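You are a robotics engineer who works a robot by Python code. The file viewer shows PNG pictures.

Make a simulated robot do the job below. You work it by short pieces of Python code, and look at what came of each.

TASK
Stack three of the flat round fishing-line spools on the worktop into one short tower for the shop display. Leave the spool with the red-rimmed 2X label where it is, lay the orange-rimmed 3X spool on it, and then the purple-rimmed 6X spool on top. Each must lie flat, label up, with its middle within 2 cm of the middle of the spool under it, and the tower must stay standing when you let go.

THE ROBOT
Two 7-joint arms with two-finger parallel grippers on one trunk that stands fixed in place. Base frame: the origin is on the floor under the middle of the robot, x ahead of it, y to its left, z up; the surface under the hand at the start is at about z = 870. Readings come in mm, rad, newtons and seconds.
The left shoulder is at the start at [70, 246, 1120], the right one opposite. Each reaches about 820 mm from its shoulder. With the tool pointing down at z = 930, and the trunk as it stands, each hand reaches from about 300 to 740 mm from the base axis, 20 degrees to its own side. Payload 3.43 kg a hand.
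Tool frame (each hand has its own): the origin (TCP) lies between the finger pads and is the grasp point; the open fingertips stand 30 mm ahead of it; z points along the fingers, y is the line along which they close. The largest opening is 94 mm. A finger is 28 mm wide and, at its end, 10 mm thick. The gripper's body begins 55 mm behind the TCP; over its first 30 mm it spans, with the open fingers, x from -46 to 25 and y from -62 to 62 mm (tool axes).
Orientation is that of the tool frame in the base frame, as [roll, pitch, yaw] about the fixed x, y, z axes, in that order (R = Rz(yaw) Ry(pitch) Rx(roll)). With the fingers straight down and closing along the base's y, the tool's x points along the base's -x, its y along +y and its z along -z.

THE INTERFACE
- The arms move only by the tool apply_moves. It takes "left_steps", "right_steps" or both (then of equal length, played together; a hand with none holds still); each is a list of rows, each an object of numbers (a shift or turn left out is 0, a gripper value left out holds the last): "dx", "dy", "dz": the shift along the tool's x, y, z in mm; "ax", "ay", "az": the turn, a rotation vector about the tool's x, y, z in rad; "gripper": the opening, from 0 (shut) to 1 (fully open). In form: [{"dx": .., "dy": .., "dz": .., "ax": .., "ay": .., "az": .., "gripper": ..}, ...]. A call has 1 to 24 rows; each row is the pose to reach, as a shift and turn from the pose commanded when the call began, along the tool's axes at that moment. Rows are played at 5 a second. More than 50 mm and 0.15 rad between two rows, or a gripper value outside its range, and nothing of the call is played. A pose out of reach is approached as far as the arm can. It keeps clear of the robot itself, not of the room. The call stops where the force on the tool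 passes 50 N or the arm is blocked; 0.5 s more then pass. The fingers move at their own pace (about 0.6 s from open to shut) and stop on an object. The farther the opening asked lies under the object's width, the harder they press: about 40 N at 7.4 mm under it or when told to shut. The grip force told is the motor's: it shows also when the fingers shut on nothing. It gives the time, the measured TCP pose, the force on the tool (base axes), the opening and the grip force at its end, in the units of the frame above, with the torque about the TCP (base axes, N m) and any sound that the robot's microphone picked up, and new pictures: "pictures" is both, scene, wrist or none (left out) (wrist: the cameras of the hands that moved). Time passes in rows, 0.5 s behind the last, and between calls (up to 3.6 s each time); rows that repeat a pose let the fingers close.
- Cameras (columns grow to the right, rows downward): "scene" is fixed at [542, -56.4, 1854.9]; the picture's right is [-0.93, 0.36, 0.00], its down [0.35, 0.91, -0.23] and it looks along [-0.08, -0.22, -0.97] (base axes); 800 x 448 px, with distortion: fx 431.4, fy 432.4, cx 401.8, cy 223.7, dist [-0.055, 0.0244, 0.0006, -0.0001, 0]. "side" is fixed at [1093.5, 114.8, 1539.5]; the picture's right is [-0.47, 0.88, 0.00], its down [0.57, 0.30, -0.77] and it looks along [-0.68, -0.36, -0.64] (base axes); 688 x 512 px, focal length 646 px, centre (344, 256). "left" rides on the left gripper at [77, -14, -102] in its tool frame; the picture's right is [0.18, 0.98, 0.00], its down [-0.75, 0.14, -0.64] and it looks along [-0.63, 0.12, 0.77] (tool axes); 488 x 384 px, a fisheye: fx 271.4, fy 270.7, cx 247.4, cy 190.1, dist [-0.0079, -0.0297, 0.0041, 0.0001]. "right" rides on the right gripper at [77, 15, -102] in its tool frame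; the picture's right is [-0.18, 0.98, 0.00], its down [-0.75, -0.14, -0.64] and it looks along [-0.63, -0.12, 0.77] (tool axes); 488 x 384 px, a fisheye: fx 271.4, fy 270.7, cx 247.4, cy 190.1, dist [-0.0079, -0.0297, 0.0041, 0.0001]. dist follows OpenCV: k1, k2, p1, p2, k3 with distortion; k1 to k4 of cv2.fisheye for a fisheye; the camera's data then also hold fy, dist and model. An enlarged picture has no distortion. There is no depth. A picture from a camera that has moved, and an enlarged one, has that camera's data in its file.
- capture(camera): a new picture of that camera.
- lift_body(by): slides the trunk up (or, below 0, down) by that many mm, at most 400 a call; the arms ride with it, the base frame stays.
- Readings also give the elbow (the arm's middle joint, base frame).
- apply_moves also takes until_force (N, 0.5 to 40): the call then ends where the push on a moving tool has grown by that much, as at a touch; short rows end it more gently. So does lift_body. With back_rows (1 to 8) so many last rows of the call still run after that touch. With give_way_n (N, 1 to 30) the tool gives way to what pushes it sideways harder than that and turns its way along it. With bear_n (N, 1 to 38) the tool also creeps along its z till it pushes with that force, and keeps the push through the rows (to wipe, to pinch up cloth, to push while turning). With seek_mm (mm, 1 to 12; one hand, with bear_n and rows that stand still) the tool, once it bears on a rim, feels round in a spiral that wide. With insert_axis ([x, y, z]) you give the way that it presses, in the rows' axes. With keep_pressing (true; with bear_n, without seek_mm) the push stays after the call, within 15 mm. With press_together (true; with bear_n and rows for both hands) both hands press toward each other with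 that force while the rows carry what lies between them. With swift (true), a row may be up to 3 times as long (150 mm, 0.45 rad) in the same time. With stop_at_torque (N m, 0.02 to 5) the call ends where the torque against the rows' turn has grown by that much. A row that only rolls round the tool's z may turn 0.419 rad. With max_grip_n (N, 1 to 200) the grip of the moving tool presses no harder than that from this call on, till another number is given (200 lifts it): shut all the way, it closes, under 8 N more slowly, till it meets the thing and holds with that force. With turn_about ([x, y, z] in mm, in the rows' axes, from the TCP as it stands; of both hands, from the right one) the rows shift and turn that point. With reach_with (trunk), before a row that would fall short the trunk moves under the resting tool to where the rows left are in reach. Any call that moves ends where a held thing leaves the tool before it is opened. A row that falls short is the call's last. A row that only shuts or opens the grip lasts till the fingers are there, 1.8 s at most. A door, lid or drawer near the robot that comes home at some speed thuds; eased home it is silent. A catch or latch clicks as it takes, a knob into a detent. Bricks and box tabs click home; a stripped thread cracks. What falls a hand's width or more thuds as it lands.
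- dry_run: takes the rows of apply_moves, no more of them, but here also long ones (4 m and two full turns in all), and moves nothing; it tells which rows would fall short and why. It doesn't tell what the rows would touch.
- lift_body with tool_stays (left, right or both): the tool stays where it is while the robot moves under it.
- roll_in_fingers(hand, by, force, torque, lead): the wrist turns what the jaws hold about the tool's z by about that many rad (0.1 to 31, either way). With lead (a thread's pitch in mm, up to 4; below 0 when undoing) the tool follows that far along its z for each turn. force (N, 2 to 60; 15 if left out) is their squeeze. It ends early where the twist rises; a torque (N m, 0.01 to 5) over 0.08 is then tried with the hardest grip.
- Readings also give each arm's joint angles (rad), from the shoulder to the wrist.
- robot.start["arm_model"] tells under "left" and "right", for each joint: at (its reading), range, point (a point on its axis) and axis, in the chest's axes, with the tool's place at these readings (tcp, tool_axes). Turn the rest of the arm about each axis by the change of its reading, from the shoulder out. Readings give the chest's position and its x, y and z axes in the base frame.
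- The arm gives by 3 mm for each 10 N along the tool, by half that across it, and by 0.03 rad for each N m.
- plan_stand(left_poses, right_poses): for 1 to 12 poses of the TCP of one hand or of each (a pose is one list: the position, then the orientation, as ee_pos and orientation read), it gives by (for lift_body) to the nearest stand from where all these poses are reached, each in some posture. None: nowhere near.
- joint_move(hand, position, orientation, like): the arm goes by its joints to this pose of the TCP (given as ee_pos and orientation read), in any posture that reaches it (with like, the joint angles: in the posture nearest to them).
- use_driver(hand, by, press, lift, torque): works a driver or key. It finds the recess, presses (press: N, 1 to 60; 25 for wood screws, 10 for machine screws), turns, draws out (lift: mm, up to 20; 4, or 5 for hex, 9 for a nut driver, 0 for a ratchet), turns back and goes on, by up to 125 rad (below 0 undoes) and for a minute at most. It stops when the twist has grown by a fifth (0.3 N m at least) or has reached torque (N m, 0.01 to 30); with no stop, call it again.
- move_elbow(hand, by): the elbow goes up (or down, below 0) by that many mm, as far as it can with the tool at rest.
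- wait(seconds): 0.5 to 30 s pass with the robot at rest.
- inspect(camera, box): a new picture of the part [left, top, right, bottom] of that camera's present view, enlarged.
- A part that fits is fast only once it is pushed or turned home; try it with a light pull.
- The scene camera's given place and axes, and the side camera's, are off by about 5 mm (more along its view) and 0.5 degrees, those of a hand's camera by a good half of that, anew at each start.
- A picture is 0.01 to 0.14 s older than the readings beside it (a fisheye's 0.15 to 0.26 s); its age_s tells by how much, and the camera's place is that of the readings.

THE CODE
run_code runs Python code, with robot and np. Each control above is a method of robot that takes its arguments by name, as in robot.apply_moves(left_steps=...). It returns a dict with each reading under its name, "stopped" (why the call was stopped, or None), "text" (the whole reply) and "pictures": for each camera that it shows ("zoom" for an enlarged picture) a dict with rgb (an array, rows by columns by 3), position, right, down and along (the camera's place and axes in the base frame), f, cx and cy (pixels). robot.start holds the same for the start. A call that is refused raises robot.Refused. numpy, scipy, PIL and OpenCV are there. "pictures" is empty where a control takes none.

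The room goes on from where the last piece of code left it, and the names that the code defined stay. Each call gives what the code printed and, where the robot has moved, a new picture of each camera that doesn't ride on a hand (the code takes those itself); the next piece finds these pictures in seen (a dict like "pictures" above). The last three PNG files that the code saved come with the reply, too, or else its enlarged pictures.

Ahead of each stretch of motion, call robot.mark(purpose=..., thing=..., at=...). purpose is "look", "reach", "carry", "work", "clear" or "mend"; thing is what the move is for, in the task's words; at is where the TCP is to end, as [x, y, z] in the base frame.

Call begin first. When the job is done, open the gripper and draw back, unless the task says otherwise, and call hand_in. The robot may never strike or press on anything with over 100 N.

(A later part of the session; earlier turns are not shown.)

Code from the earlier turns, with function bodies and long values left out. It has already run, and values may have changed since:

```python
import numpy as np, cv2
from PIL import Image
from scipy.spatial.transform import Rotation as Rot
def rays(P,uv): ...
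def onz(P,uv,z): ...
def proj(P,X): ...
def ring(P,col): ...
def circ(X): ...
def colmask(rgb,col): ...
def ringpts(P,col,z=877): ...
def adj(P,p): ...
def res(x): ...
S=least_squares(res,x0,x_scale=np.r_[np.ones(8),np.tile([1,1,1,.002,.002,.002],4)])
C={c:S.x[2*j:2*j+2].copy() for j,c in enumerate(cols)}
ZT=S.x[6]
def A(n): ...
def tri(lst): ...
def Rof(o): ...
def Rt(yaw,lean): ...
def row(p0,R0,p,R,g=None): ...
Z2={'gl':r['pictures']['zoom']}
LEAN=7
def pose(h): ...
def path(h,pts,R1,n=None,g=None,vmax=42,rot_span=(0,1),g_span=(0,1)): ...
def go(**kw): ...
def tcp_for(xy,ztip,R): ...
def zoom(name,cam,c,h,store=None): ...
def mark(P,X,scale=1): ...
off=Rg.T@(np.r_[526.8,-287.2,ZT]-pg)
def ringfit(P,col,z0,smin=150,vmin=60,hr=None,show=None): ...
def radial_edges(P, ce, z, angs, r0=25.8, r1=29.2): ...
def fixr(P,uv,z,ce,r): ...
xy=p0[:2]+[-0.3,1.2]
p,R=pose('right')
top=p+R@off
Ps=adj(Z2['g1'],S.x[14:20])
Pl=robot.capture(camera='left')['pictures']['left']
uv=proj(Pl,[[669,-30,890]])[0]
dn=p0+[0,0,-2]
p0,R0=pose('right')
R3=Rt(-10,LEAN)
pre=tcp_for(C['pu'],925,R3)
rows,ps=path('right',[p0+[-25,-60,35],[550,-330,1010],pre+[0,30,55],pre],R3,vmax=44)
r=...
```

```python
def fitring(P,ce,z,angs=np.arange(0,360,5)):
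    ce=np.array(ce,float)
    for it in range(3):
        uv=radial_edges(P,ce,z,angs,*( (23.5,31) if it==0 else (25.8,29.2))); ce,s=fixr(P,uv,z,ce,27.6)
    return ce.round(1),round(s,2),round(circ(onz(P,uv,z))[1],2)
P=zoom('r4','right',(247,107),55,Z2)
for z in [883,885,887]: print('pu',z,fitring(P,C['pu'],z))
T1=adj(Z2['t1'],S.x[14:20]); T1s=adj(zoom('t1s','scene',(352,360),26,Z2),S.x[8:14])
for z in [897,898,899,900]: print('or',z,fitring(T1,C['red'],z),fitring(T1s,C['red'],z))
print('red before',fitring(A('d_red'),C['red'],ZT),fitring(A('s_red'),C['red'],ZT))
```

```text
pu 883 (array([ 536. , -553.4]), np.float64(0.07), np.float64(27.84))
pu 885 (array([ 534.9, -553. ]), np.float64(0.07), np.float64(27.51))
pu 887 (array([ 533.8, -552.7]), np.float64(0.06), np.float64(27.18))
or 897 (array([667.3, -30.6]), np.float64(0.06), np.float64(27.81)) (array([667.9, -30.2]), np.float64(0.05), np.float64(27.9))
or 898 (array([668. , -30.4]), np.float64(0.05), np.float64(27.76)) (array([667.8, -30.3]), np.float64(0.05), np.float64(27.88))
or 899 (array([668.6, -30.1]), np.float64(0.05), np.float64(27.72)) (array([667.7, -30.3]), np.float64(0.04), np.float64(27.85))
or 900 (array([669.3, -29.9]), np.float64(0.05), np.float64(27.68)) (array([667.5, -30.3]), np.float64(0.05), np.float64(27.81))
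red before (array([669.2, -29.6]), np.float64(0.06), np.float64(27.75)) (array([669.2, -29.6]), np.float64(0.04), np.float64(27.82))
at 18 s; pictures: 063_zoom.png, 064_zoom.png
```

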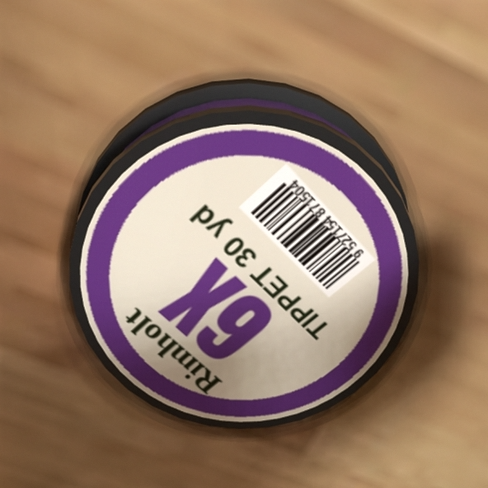

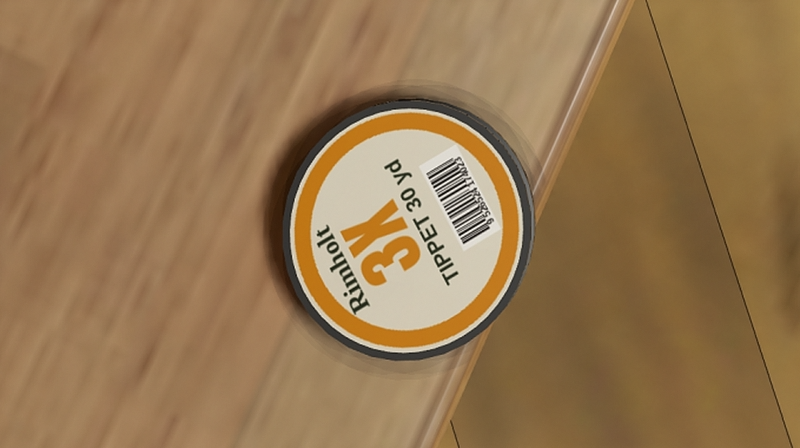

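```python
C['pu']=np.array([534.7,-554.0])
p0,R0=pose('right')
tg=tcp_for(C['pu'],875.0,R3)
robot.mark(purpose='reach',thing='purple-rimmed 6X spool',at=[float(v) for v in tg])
rows=[row(p0,R0,np.r_[tg[:2],z],R3) for z in [p0[2]-14,p0[2]-29,tg[2]+9,tg[2]+3,tg[2]]]
r=go(right_steps=rows,until_force=6); print(tg)
p,R=pose('right')
if r['stopped'] is None and 901.5<p[2]<906:
    r=go(right_steps=[{'gripper':0.5}],max_grip_n=20,pictures='wrist')
P=zoom('r5','right',(252,150),65,Z2)
print(fitring(P,C['pu'],885,np.arange(100,250,4)))
Image.fromarray(P['rgb']).save('a.png')
Image.fromarray(zoom('g1','side',(142,242),45,Z2)['rgb']).save('b.png')
```

```text
t: 20.6
left_ee_pos: [399.9, 159.2, 1125.6]
left_orientation: [3.141, 0.0, 3.141]
left_force: [-0.1, -0.2, 0.3]
left_torque: [0.02, -0.01, -0.01]
left_grip_width: 94.1
left_grasp_force: 0.0
left_joint angles: [2.735, 0.693, 0.871, 1.979, -0.204, -1.77, 1.473]
left_elbow: [179.8, 415.1, 1326.9]
right_ee_pos: [531.9, -552.4, 904.7]
right_orientation: [3.142, 0.12, 2.969]
right_force: [0.1, -0.1, -0.2]
right_torque: [0.02, 0.02, -0.01]
right_grip_width: 94.1
right_grasp_force: 0.0
right_joint angles: [2.374, 0.586, -0.272, 1.3, 0.056, -0.965, -0.065]
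right_elbow: [255.0, -413.7, 1266.7]
right joints allow a turn about the tool's z of: [3.491, -3.491]
trunk travel left (down, up): [-697.0, 143.0]
chest position: [0.1, -0.3, 1116.6]
chest axes: [[1.0, 0.0, -0.0002], [0.0, 1.0, 0.0002], [0.0002, -0.0002, 1.0]]
[ 531.09946377 -553.36512832  904.77638455]
t: 22.5
left_ee_pos: [399.7, 159.4, 1125.6]
left_orientation: [3.141, 0.0, 3.141]
left_force: [0.0, 0.0, -0.7]
left_mean force: [0.01, -0.13, -0.09]
left_torque: [0.0, 0.0, -0.03]
left_grip_width: 94.1
left_grasp_force: 0.0
left_joint angles: [2.735, 0.693, 0.871, 1.979, -0.204, -1.77, 1.473]
left_elbow: [179.8, 415.1, 1326.9]
right_ee_pos: [529.8, -552.1, 904.0]
right_orientation: [-3.136, 0.125, 2.966]
right_force: [-0.7, -0.3, -0.1]
right_mean force: [0.05, 0.05, 0.04]
right_torque: [0.03, -0.02, -0.02]
right_grip_width: 59.6
right_grasp_force: 18.8
right_joint angles: [2.375, 0.583, -0.276, 1.309, 0.052, -0.955, -0.063]
right_elbow: [258.5, -412.0, 1268.4]
right joints allow a turn about the tool's z of: [3.491, -3.491]
trunk travel left (down, up): [-697.0, 143.0]
chest position: [0.0, -0.1, 1116.6]
chest axes: [[1.0, 0.0, -0.0001], [0.0, 1.0, 0.0], [0.0001, 0.0, 1.0]]
(array([ 534.6, -551.2]), np.float64(0.09), np.float64(27.88))
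at 23 s; pictures: scene, side, a.png, b.png
```

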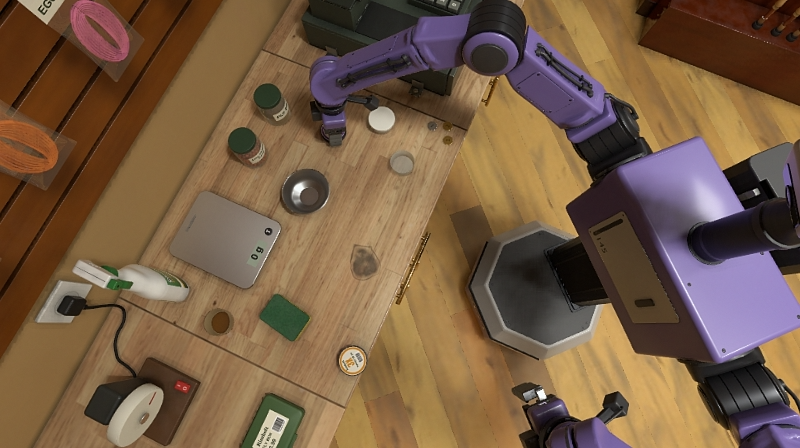

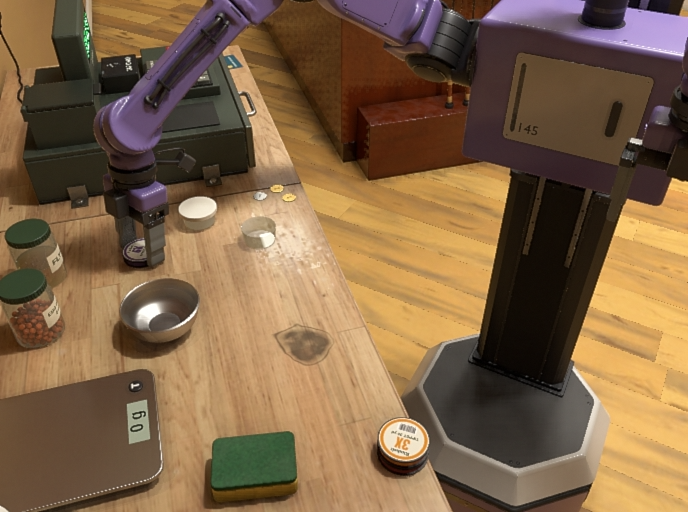

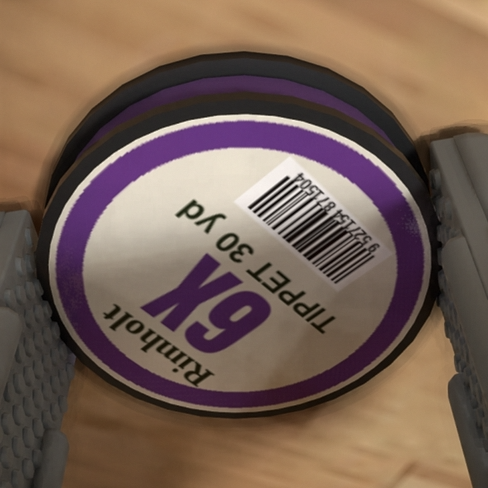

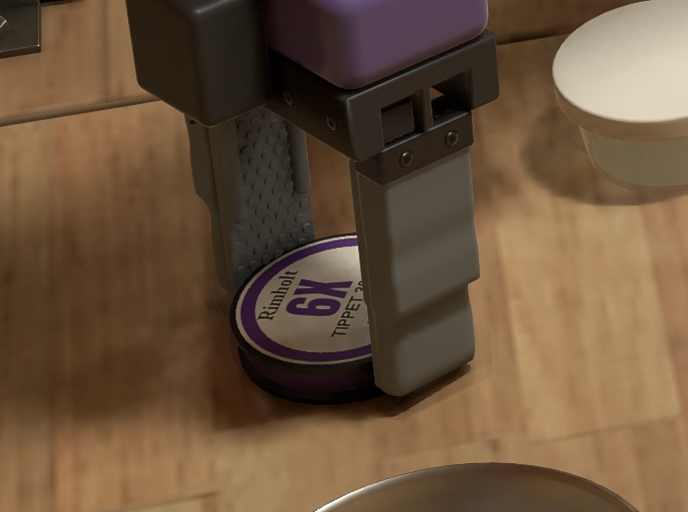

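```python
pg,Rg=pose('right')
off=Rg.T@(np.r_[534.0,-552.0,ZT]-pg); print(off)
R4=Rot.from_euler('z',30,degrees=True).as_matrix()@Rg
pre=np.r_[668.6,-29.8,ZT+26+26]-R4@off
rows,ps=path('right',[pg+[0,0,150],[540,-400,1000],[610,-170,1005],pre+[-8,-20,35],pre],R4,rot_span=(0.08,1),vmax=43)
print(ps.round(),robot.dry_run(right_steps=rows)['text'])
robot.mark(purpose='carry',thing='purple-rimmed 6X spool',at=[float(v) for v in pre])
r=go(right_steps=rows,pictures='wrist'); print(pre)
Pw=zoom('r6','right',(250,125),80,Z2)
Ps=adj(zoom('g1','side',(404,422),55,Z2),S.x[14:20])
Image.fromarray(Pw['rgb']).save('a.png');Image.fromarray(Ps['rgb']).save('b.png')
p,R=pose('right'); top=p+R@off; print('held top',top)
print('wrist pu',fitring(Pw,top[:2],top[2],np.arange(120,280,4)),'or',fitring(Pw,[668,-30],898,np.arange(150,250,3)))
print('side pu',fitring(Ps,top[:2],top[2]),'or',fitring(Ps,[668,-30],898,np.arange(-35,75,3)))
```

```text
[-1.72411845  0.94013966 19.30354236]
[[ 530. -551.  918.]
 [ 530. -548.  938.]
 [ 531. -538.  961.]
 [ 534. -517.  981.]
 [ 539. -486.  995.]
 [ 545. -451. 1002.]
 [ 553. -413. 1006.]
 [ 562. -373. 1007.]
 [ 571. -333. 1006.]
 [ 582. -292. 1004.]
 [ 593. -252. 1002.]
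 [ 604. -212.  999.]
 [ 615. -175.  995.]
 [ 626. -141.  991.]
 [ 637. -109.  987.]
 [ 646.  -81.  981.]
 [ 655.  -59.  974.]
 [ 661.  -42.  966.]
 [ 665.  -32.  956.]] every row is in reach
t: 26.8
left_ee_pos: [399.8, 159.0, 1123.3]
left_orientation: [3.141, 0.0, 3.141]
left_force: [-0.7, -0.3, 0.2]
left_torque: [0.01, -0.01, 0.02]
left_grip_width: 94.1
left_grasp_force: 0.1
left_joint angles: [2.735, 0.693, 0.871, 1.979, -0.204, -1.77, 1.473]
left_elbow: [179.8, 415.1, 1326.9]
right_ee_pos: [666.5, -32.3, 955.6]
right_orientation: [-3.138, 0.12, -2.794]
right_force: [-0.1, -0.1, -0.5]
right_torque: [-0.02, -0.02, 0.0]
right_grip_width: 59.6
right_grasp_force: 18.5
right_joint angles: [1.965, -0.29, 0.222, 0.621, 0.302, -1.435, 0.442]
right_elbow: [335.0, -159.2, 1194.8]
right joints allow a turn about the tool's z of: [2.094, -3.665]
trunk travel left (down, up): [-697.0, 143.0]
chest position: [0.4, 0.1, 1116.6]
chest axes: [[1.0, 0.0, -0.0004], [0.0, 1.0, -0.0002], [0.0004, 0.0002, 1.0]]
[665.0126933  -31.98660254 956.        ]
held top [669.98576693 -30.11092489 936.63844485]
wrist pu (array([671.1, -30.3]), np.float64(0.12), np.float64(27.95)) or (array([670.4, -29.8]), np.float64(0.88), np.float64(30.35))
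side pu (array([669.3, -31.7]), np.float64(0.1), np.float64(27.83)) or (array([668.2, -30.4]), np.float64(0.05), np.float64(27.62))
at 27 s; pictures: scene, side, a.png, b.png
```

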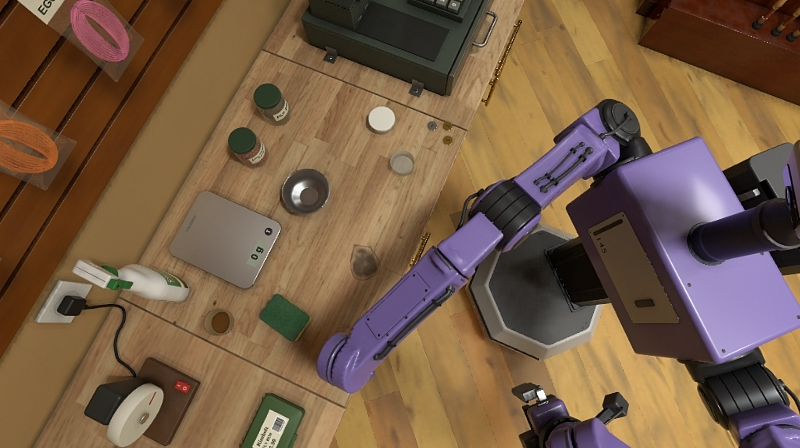

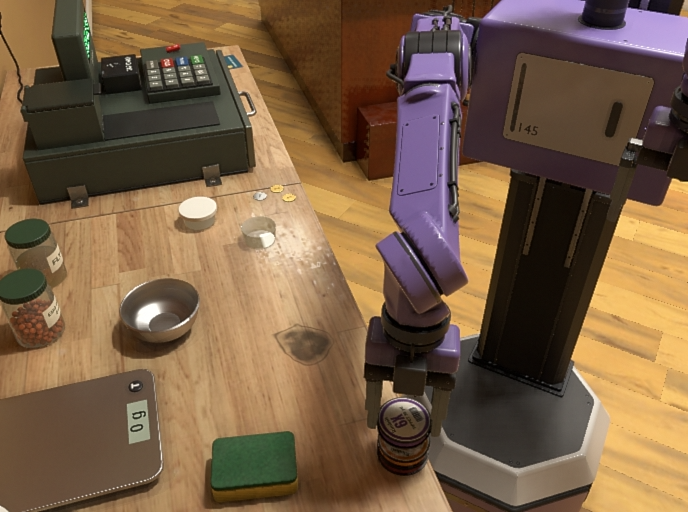

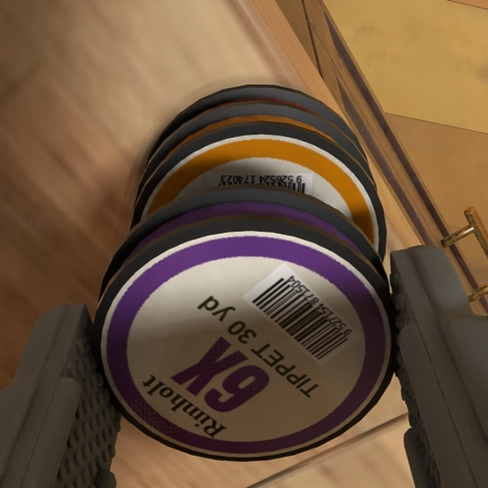

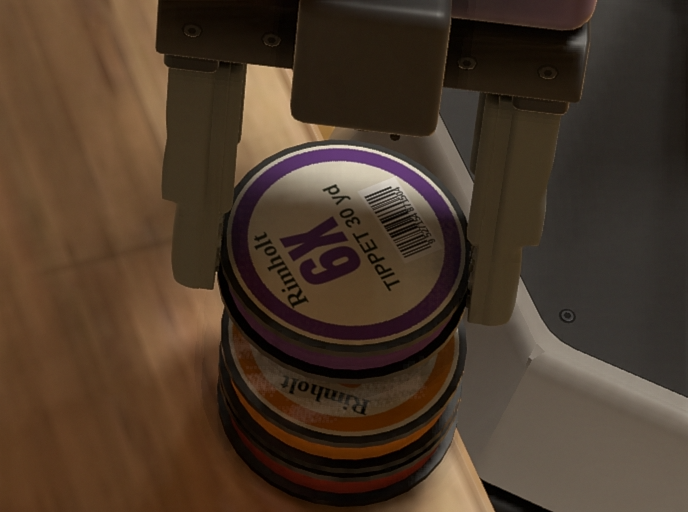

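```python
p0,R0=pose('right')
xy=p0[:2]+[-0.3,1.6]
robot.mark(purpose='carry',thing='purple-rimmed 6X spool',at=[float(xy[0]),float(xy[1]),930.0])
rows=[row(p0,R0,np.r_[xy,p0[2]-d],R0) for d in [9,17,22,24.5,26,26.6]]
r=go(right_steps=rows,until_force=4); print(r['stopped'])
q=robot.inspect(camera='side',box=[370,432,440,482]); Image.fromarray(q['pictures']['zoom']['rgb']).resize((1032,768),Image.LANCZOS).point(lambda v:min(255,int(255*(v/255)**0.6))).save('a.png')
```

```text
t: 28.7
left_ee_pos: [399.4, 158.9, 1123.4]
left_orientation: [3.141, 0.0, 3.141]
left_force: [-0.4, 0.7, 0.8]
left_torque: [-0.03, 0.0, 0.03]
left_grip_width: 94.1
left_grasp_force: 0.0
left_joint angles: [2.735, 0.693, 0.871, 1.979, -0.204, -1.77, 1.473]
left_elbow: [179.8, 415.1, 1326.9]
right_ee_pos: [666.6, -30.0, 930.8]
right_orientation: [-3.135, 0.12, -2.795]
right_force: [0.4, -0.8, -0.1]
right_torque: [-0.01, -0.04, 0.01]
right_grip_width: 59.6
right_grasp_force: 19.0
right_joint angles: [1.929, -0.297, 0.208, 0.632, 0.283, -1.374, 0.422]
right_elbow: [340.8, -155.6, 1186.7]
right joints allow a turn about the tool's z of: [2.094, -3.665]
trunk travel left (down, up): [-697.0, 143.0]
chest position: [-0.1, 0.0, 1116.7]
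chest axes: [[1.0, 0.0, 0.0], [0.0, 1.0, -0.0001], [0.0, 0.0001, 1.0]]
None
at 29 s; pictures: scene, side, a.png
```

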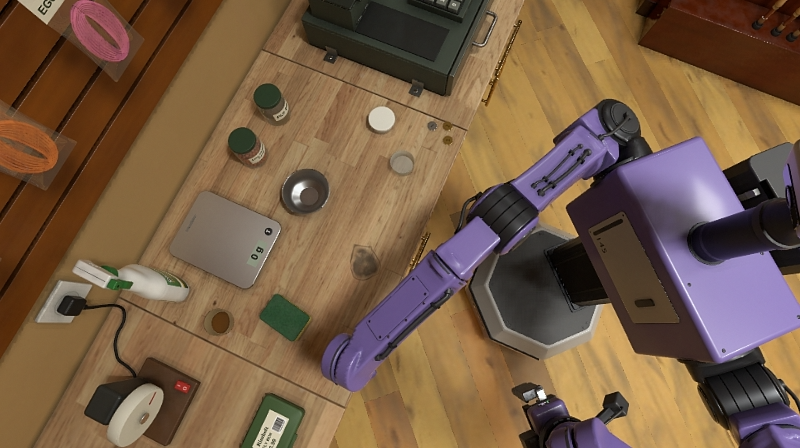

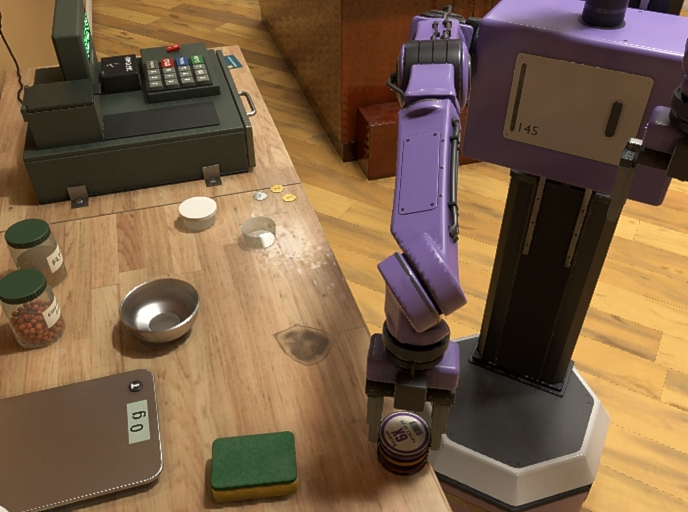

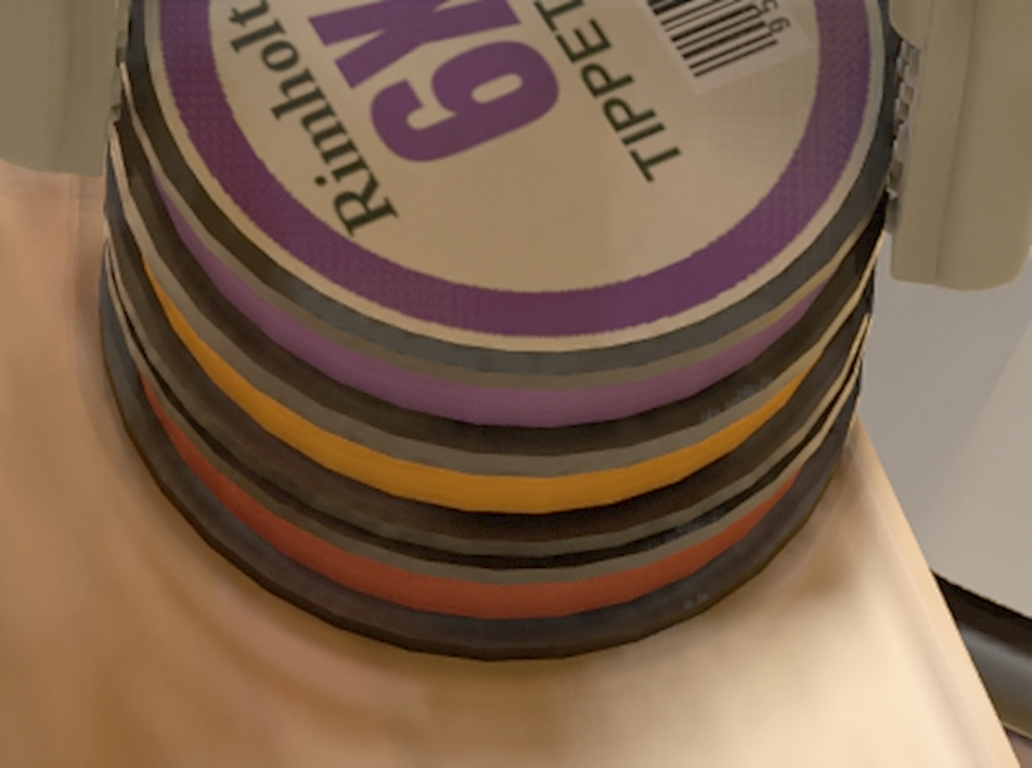

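```python
p0,R0=pose('right')
end=np.array([570,-130,1040.])
robot.mark(purpose='clear',thing='purple-rimmed 6X spool',at=[float(v) for v in end])
rows,ps=path('right',[p0+[0,0,70],p0+[-25,-25,105],end],R0,vmax=40)
for q in rows: q['gripper']=1.0
print(ps.round())
rows=[row(p0,R0,p0,R0,0.9)]+rows
print(robot.dry_run(right_steps=rows)['text'])
r=go(right_steps=rows)
F1=adj(zoom('e1','side',(404,440),42,Z2),S.x[14:20]); F2=adj(zoom('e2','scene',(352,360),26,Z2),S.x[8:14])
for z in [910,911,912]: print(z,fitring(F1,[669,-30],z),fitring(F2,[669,-30],z))
a=robot.start['pictures']['side']['rgb'];b=robot.capture(camera='side')['pictures']['side']['rgb']
Image.fromarray(np.hstack([a,b])).save('c.png')
Image.fromarray(F1['rgb']).save('a.png');Image.fromarray(F2['rgb']).save('b.png')
```

```text
[[ 666.  -31.  948.]
 [ 662.  -35.  976.]
 [ 648.  -49. 1006.]
 [ 626.  -72. 1026.]
 [ 602.  -97. 1035.]
 [ 582. -117. 1039.]
 [ 570. -130. 1040.]]
every row is in reach
t: 31.1
left_ee_pos: [399.6, 158.9, 1123.3]
left_orientation: [3.141, 0.0, 3.141]
left_force: [-0.6, 0.1, 0.3]
left_torque: [-0.02, 0.02, -0.02]
left_grip_width: 94.1
left_grasp_force: 0.1
left_joint angles: [2.735, 0.693, 0.871, 1.979, -0.204, -1.77, 1.473]
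left_elbow: [179.8, 415.1, 1326.9]
right_ee_pos: [570.2, -131.8, 1038.6]
right_orientation: [-3.134, 0.128, -2.794]
right_force: [-0.4, -0.1, -0.4]
right_torque: [0.0, -0.05, 0.0]
right_grip_width: 93.8
right_grasp_force: 0.0
right_joint angles: [2.595, -0.066, 0.241, 1.482, 0.243, -1.159, 0.243]
right_elbow: [245.2, -221.6, 1346.2]
right joints allow a turn about the tool's z of: [1.396, -4.712]
trunk travel left (down, up): [-697.0, 143.0]
chest position: [0.1, 0.0, 1116.6]
chest axes: [[1.0, 0.0, -0.0002], [0.0, 1.0, -0.0001], [0.0002, 0.0001, 1.0]]
910 (array([668., -30.]), np.float64(0.06), np.float64(27.82)) (array([668.5, -29.6]), np.float64(0.04), np.float64(27.91))
911 (array([668.7, -29.7]), np.float64(0.06), np.float64(27.78)) (array([668.4, -29.7]), np.float64(0.05), np.float64(27.88))
912 (array([669.4, -29.5]), np.float64(0.06), np.float64(27.73)) (array([668.3, -29.7]), np.float64(0.05), np.float64(27.85))
at 31 s; pictures: scene, side, c.png, a.png, b.png
```

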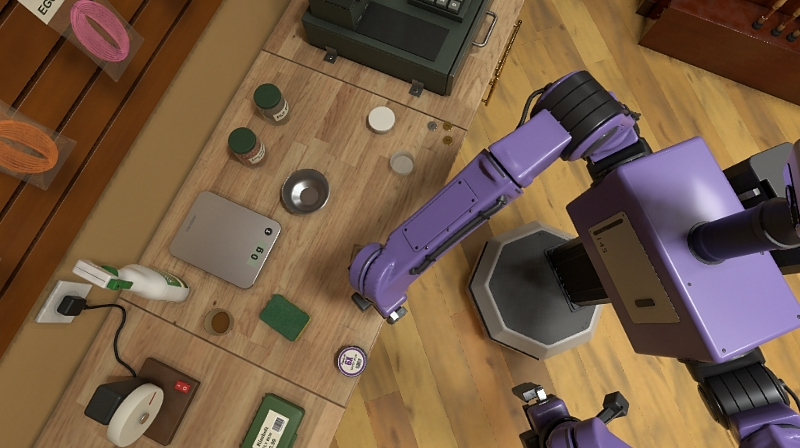

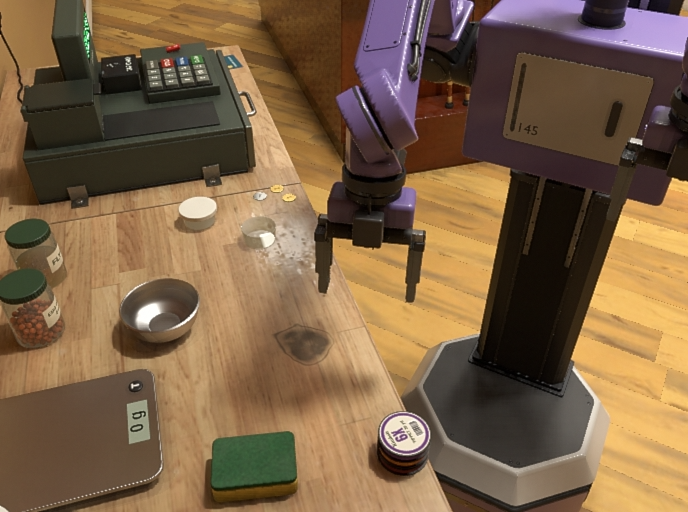

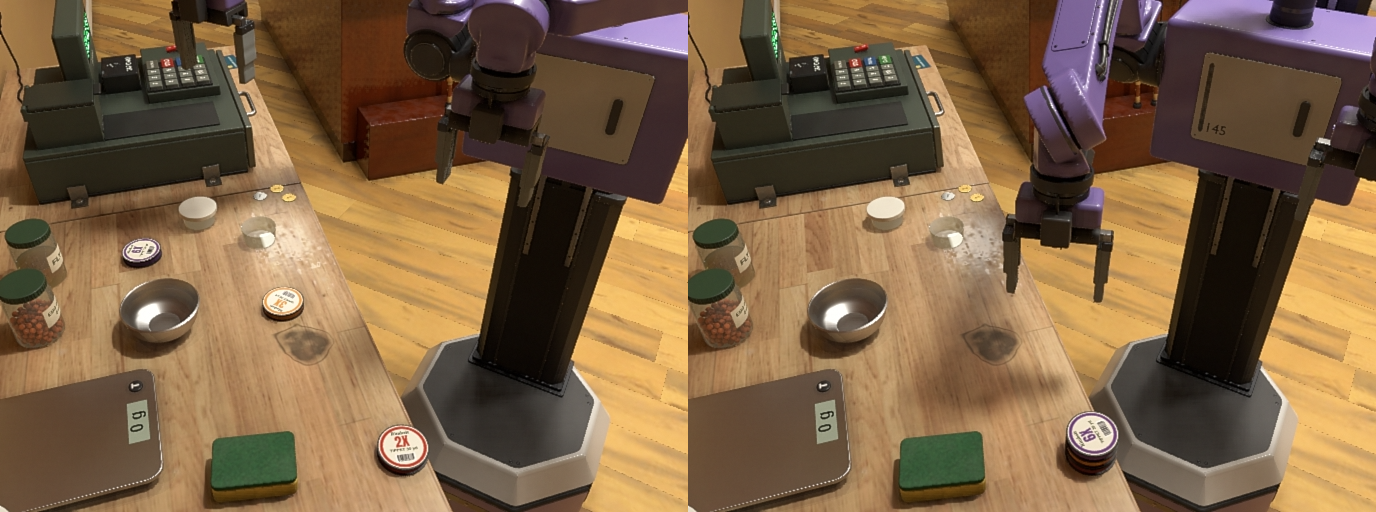

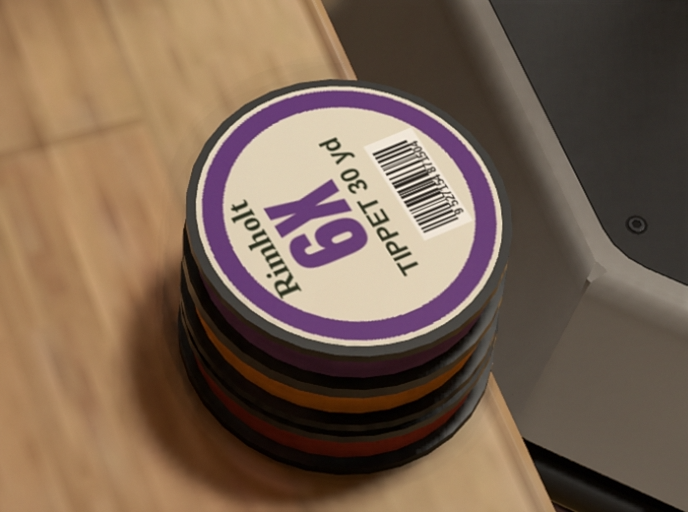

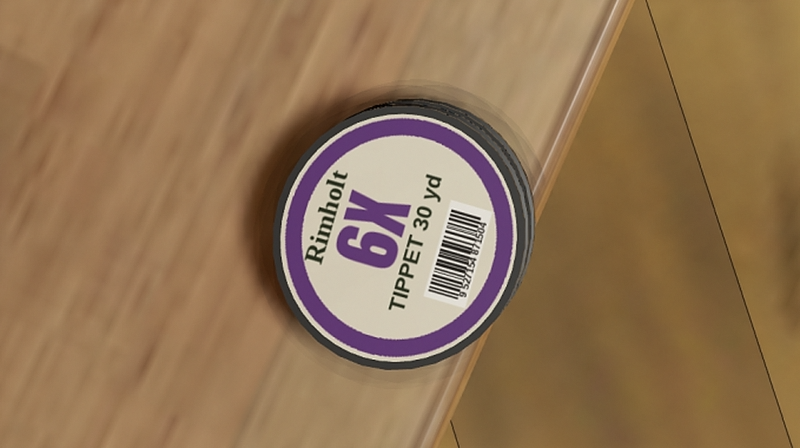

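Request:
hand_in()

```text
Handed in.
```

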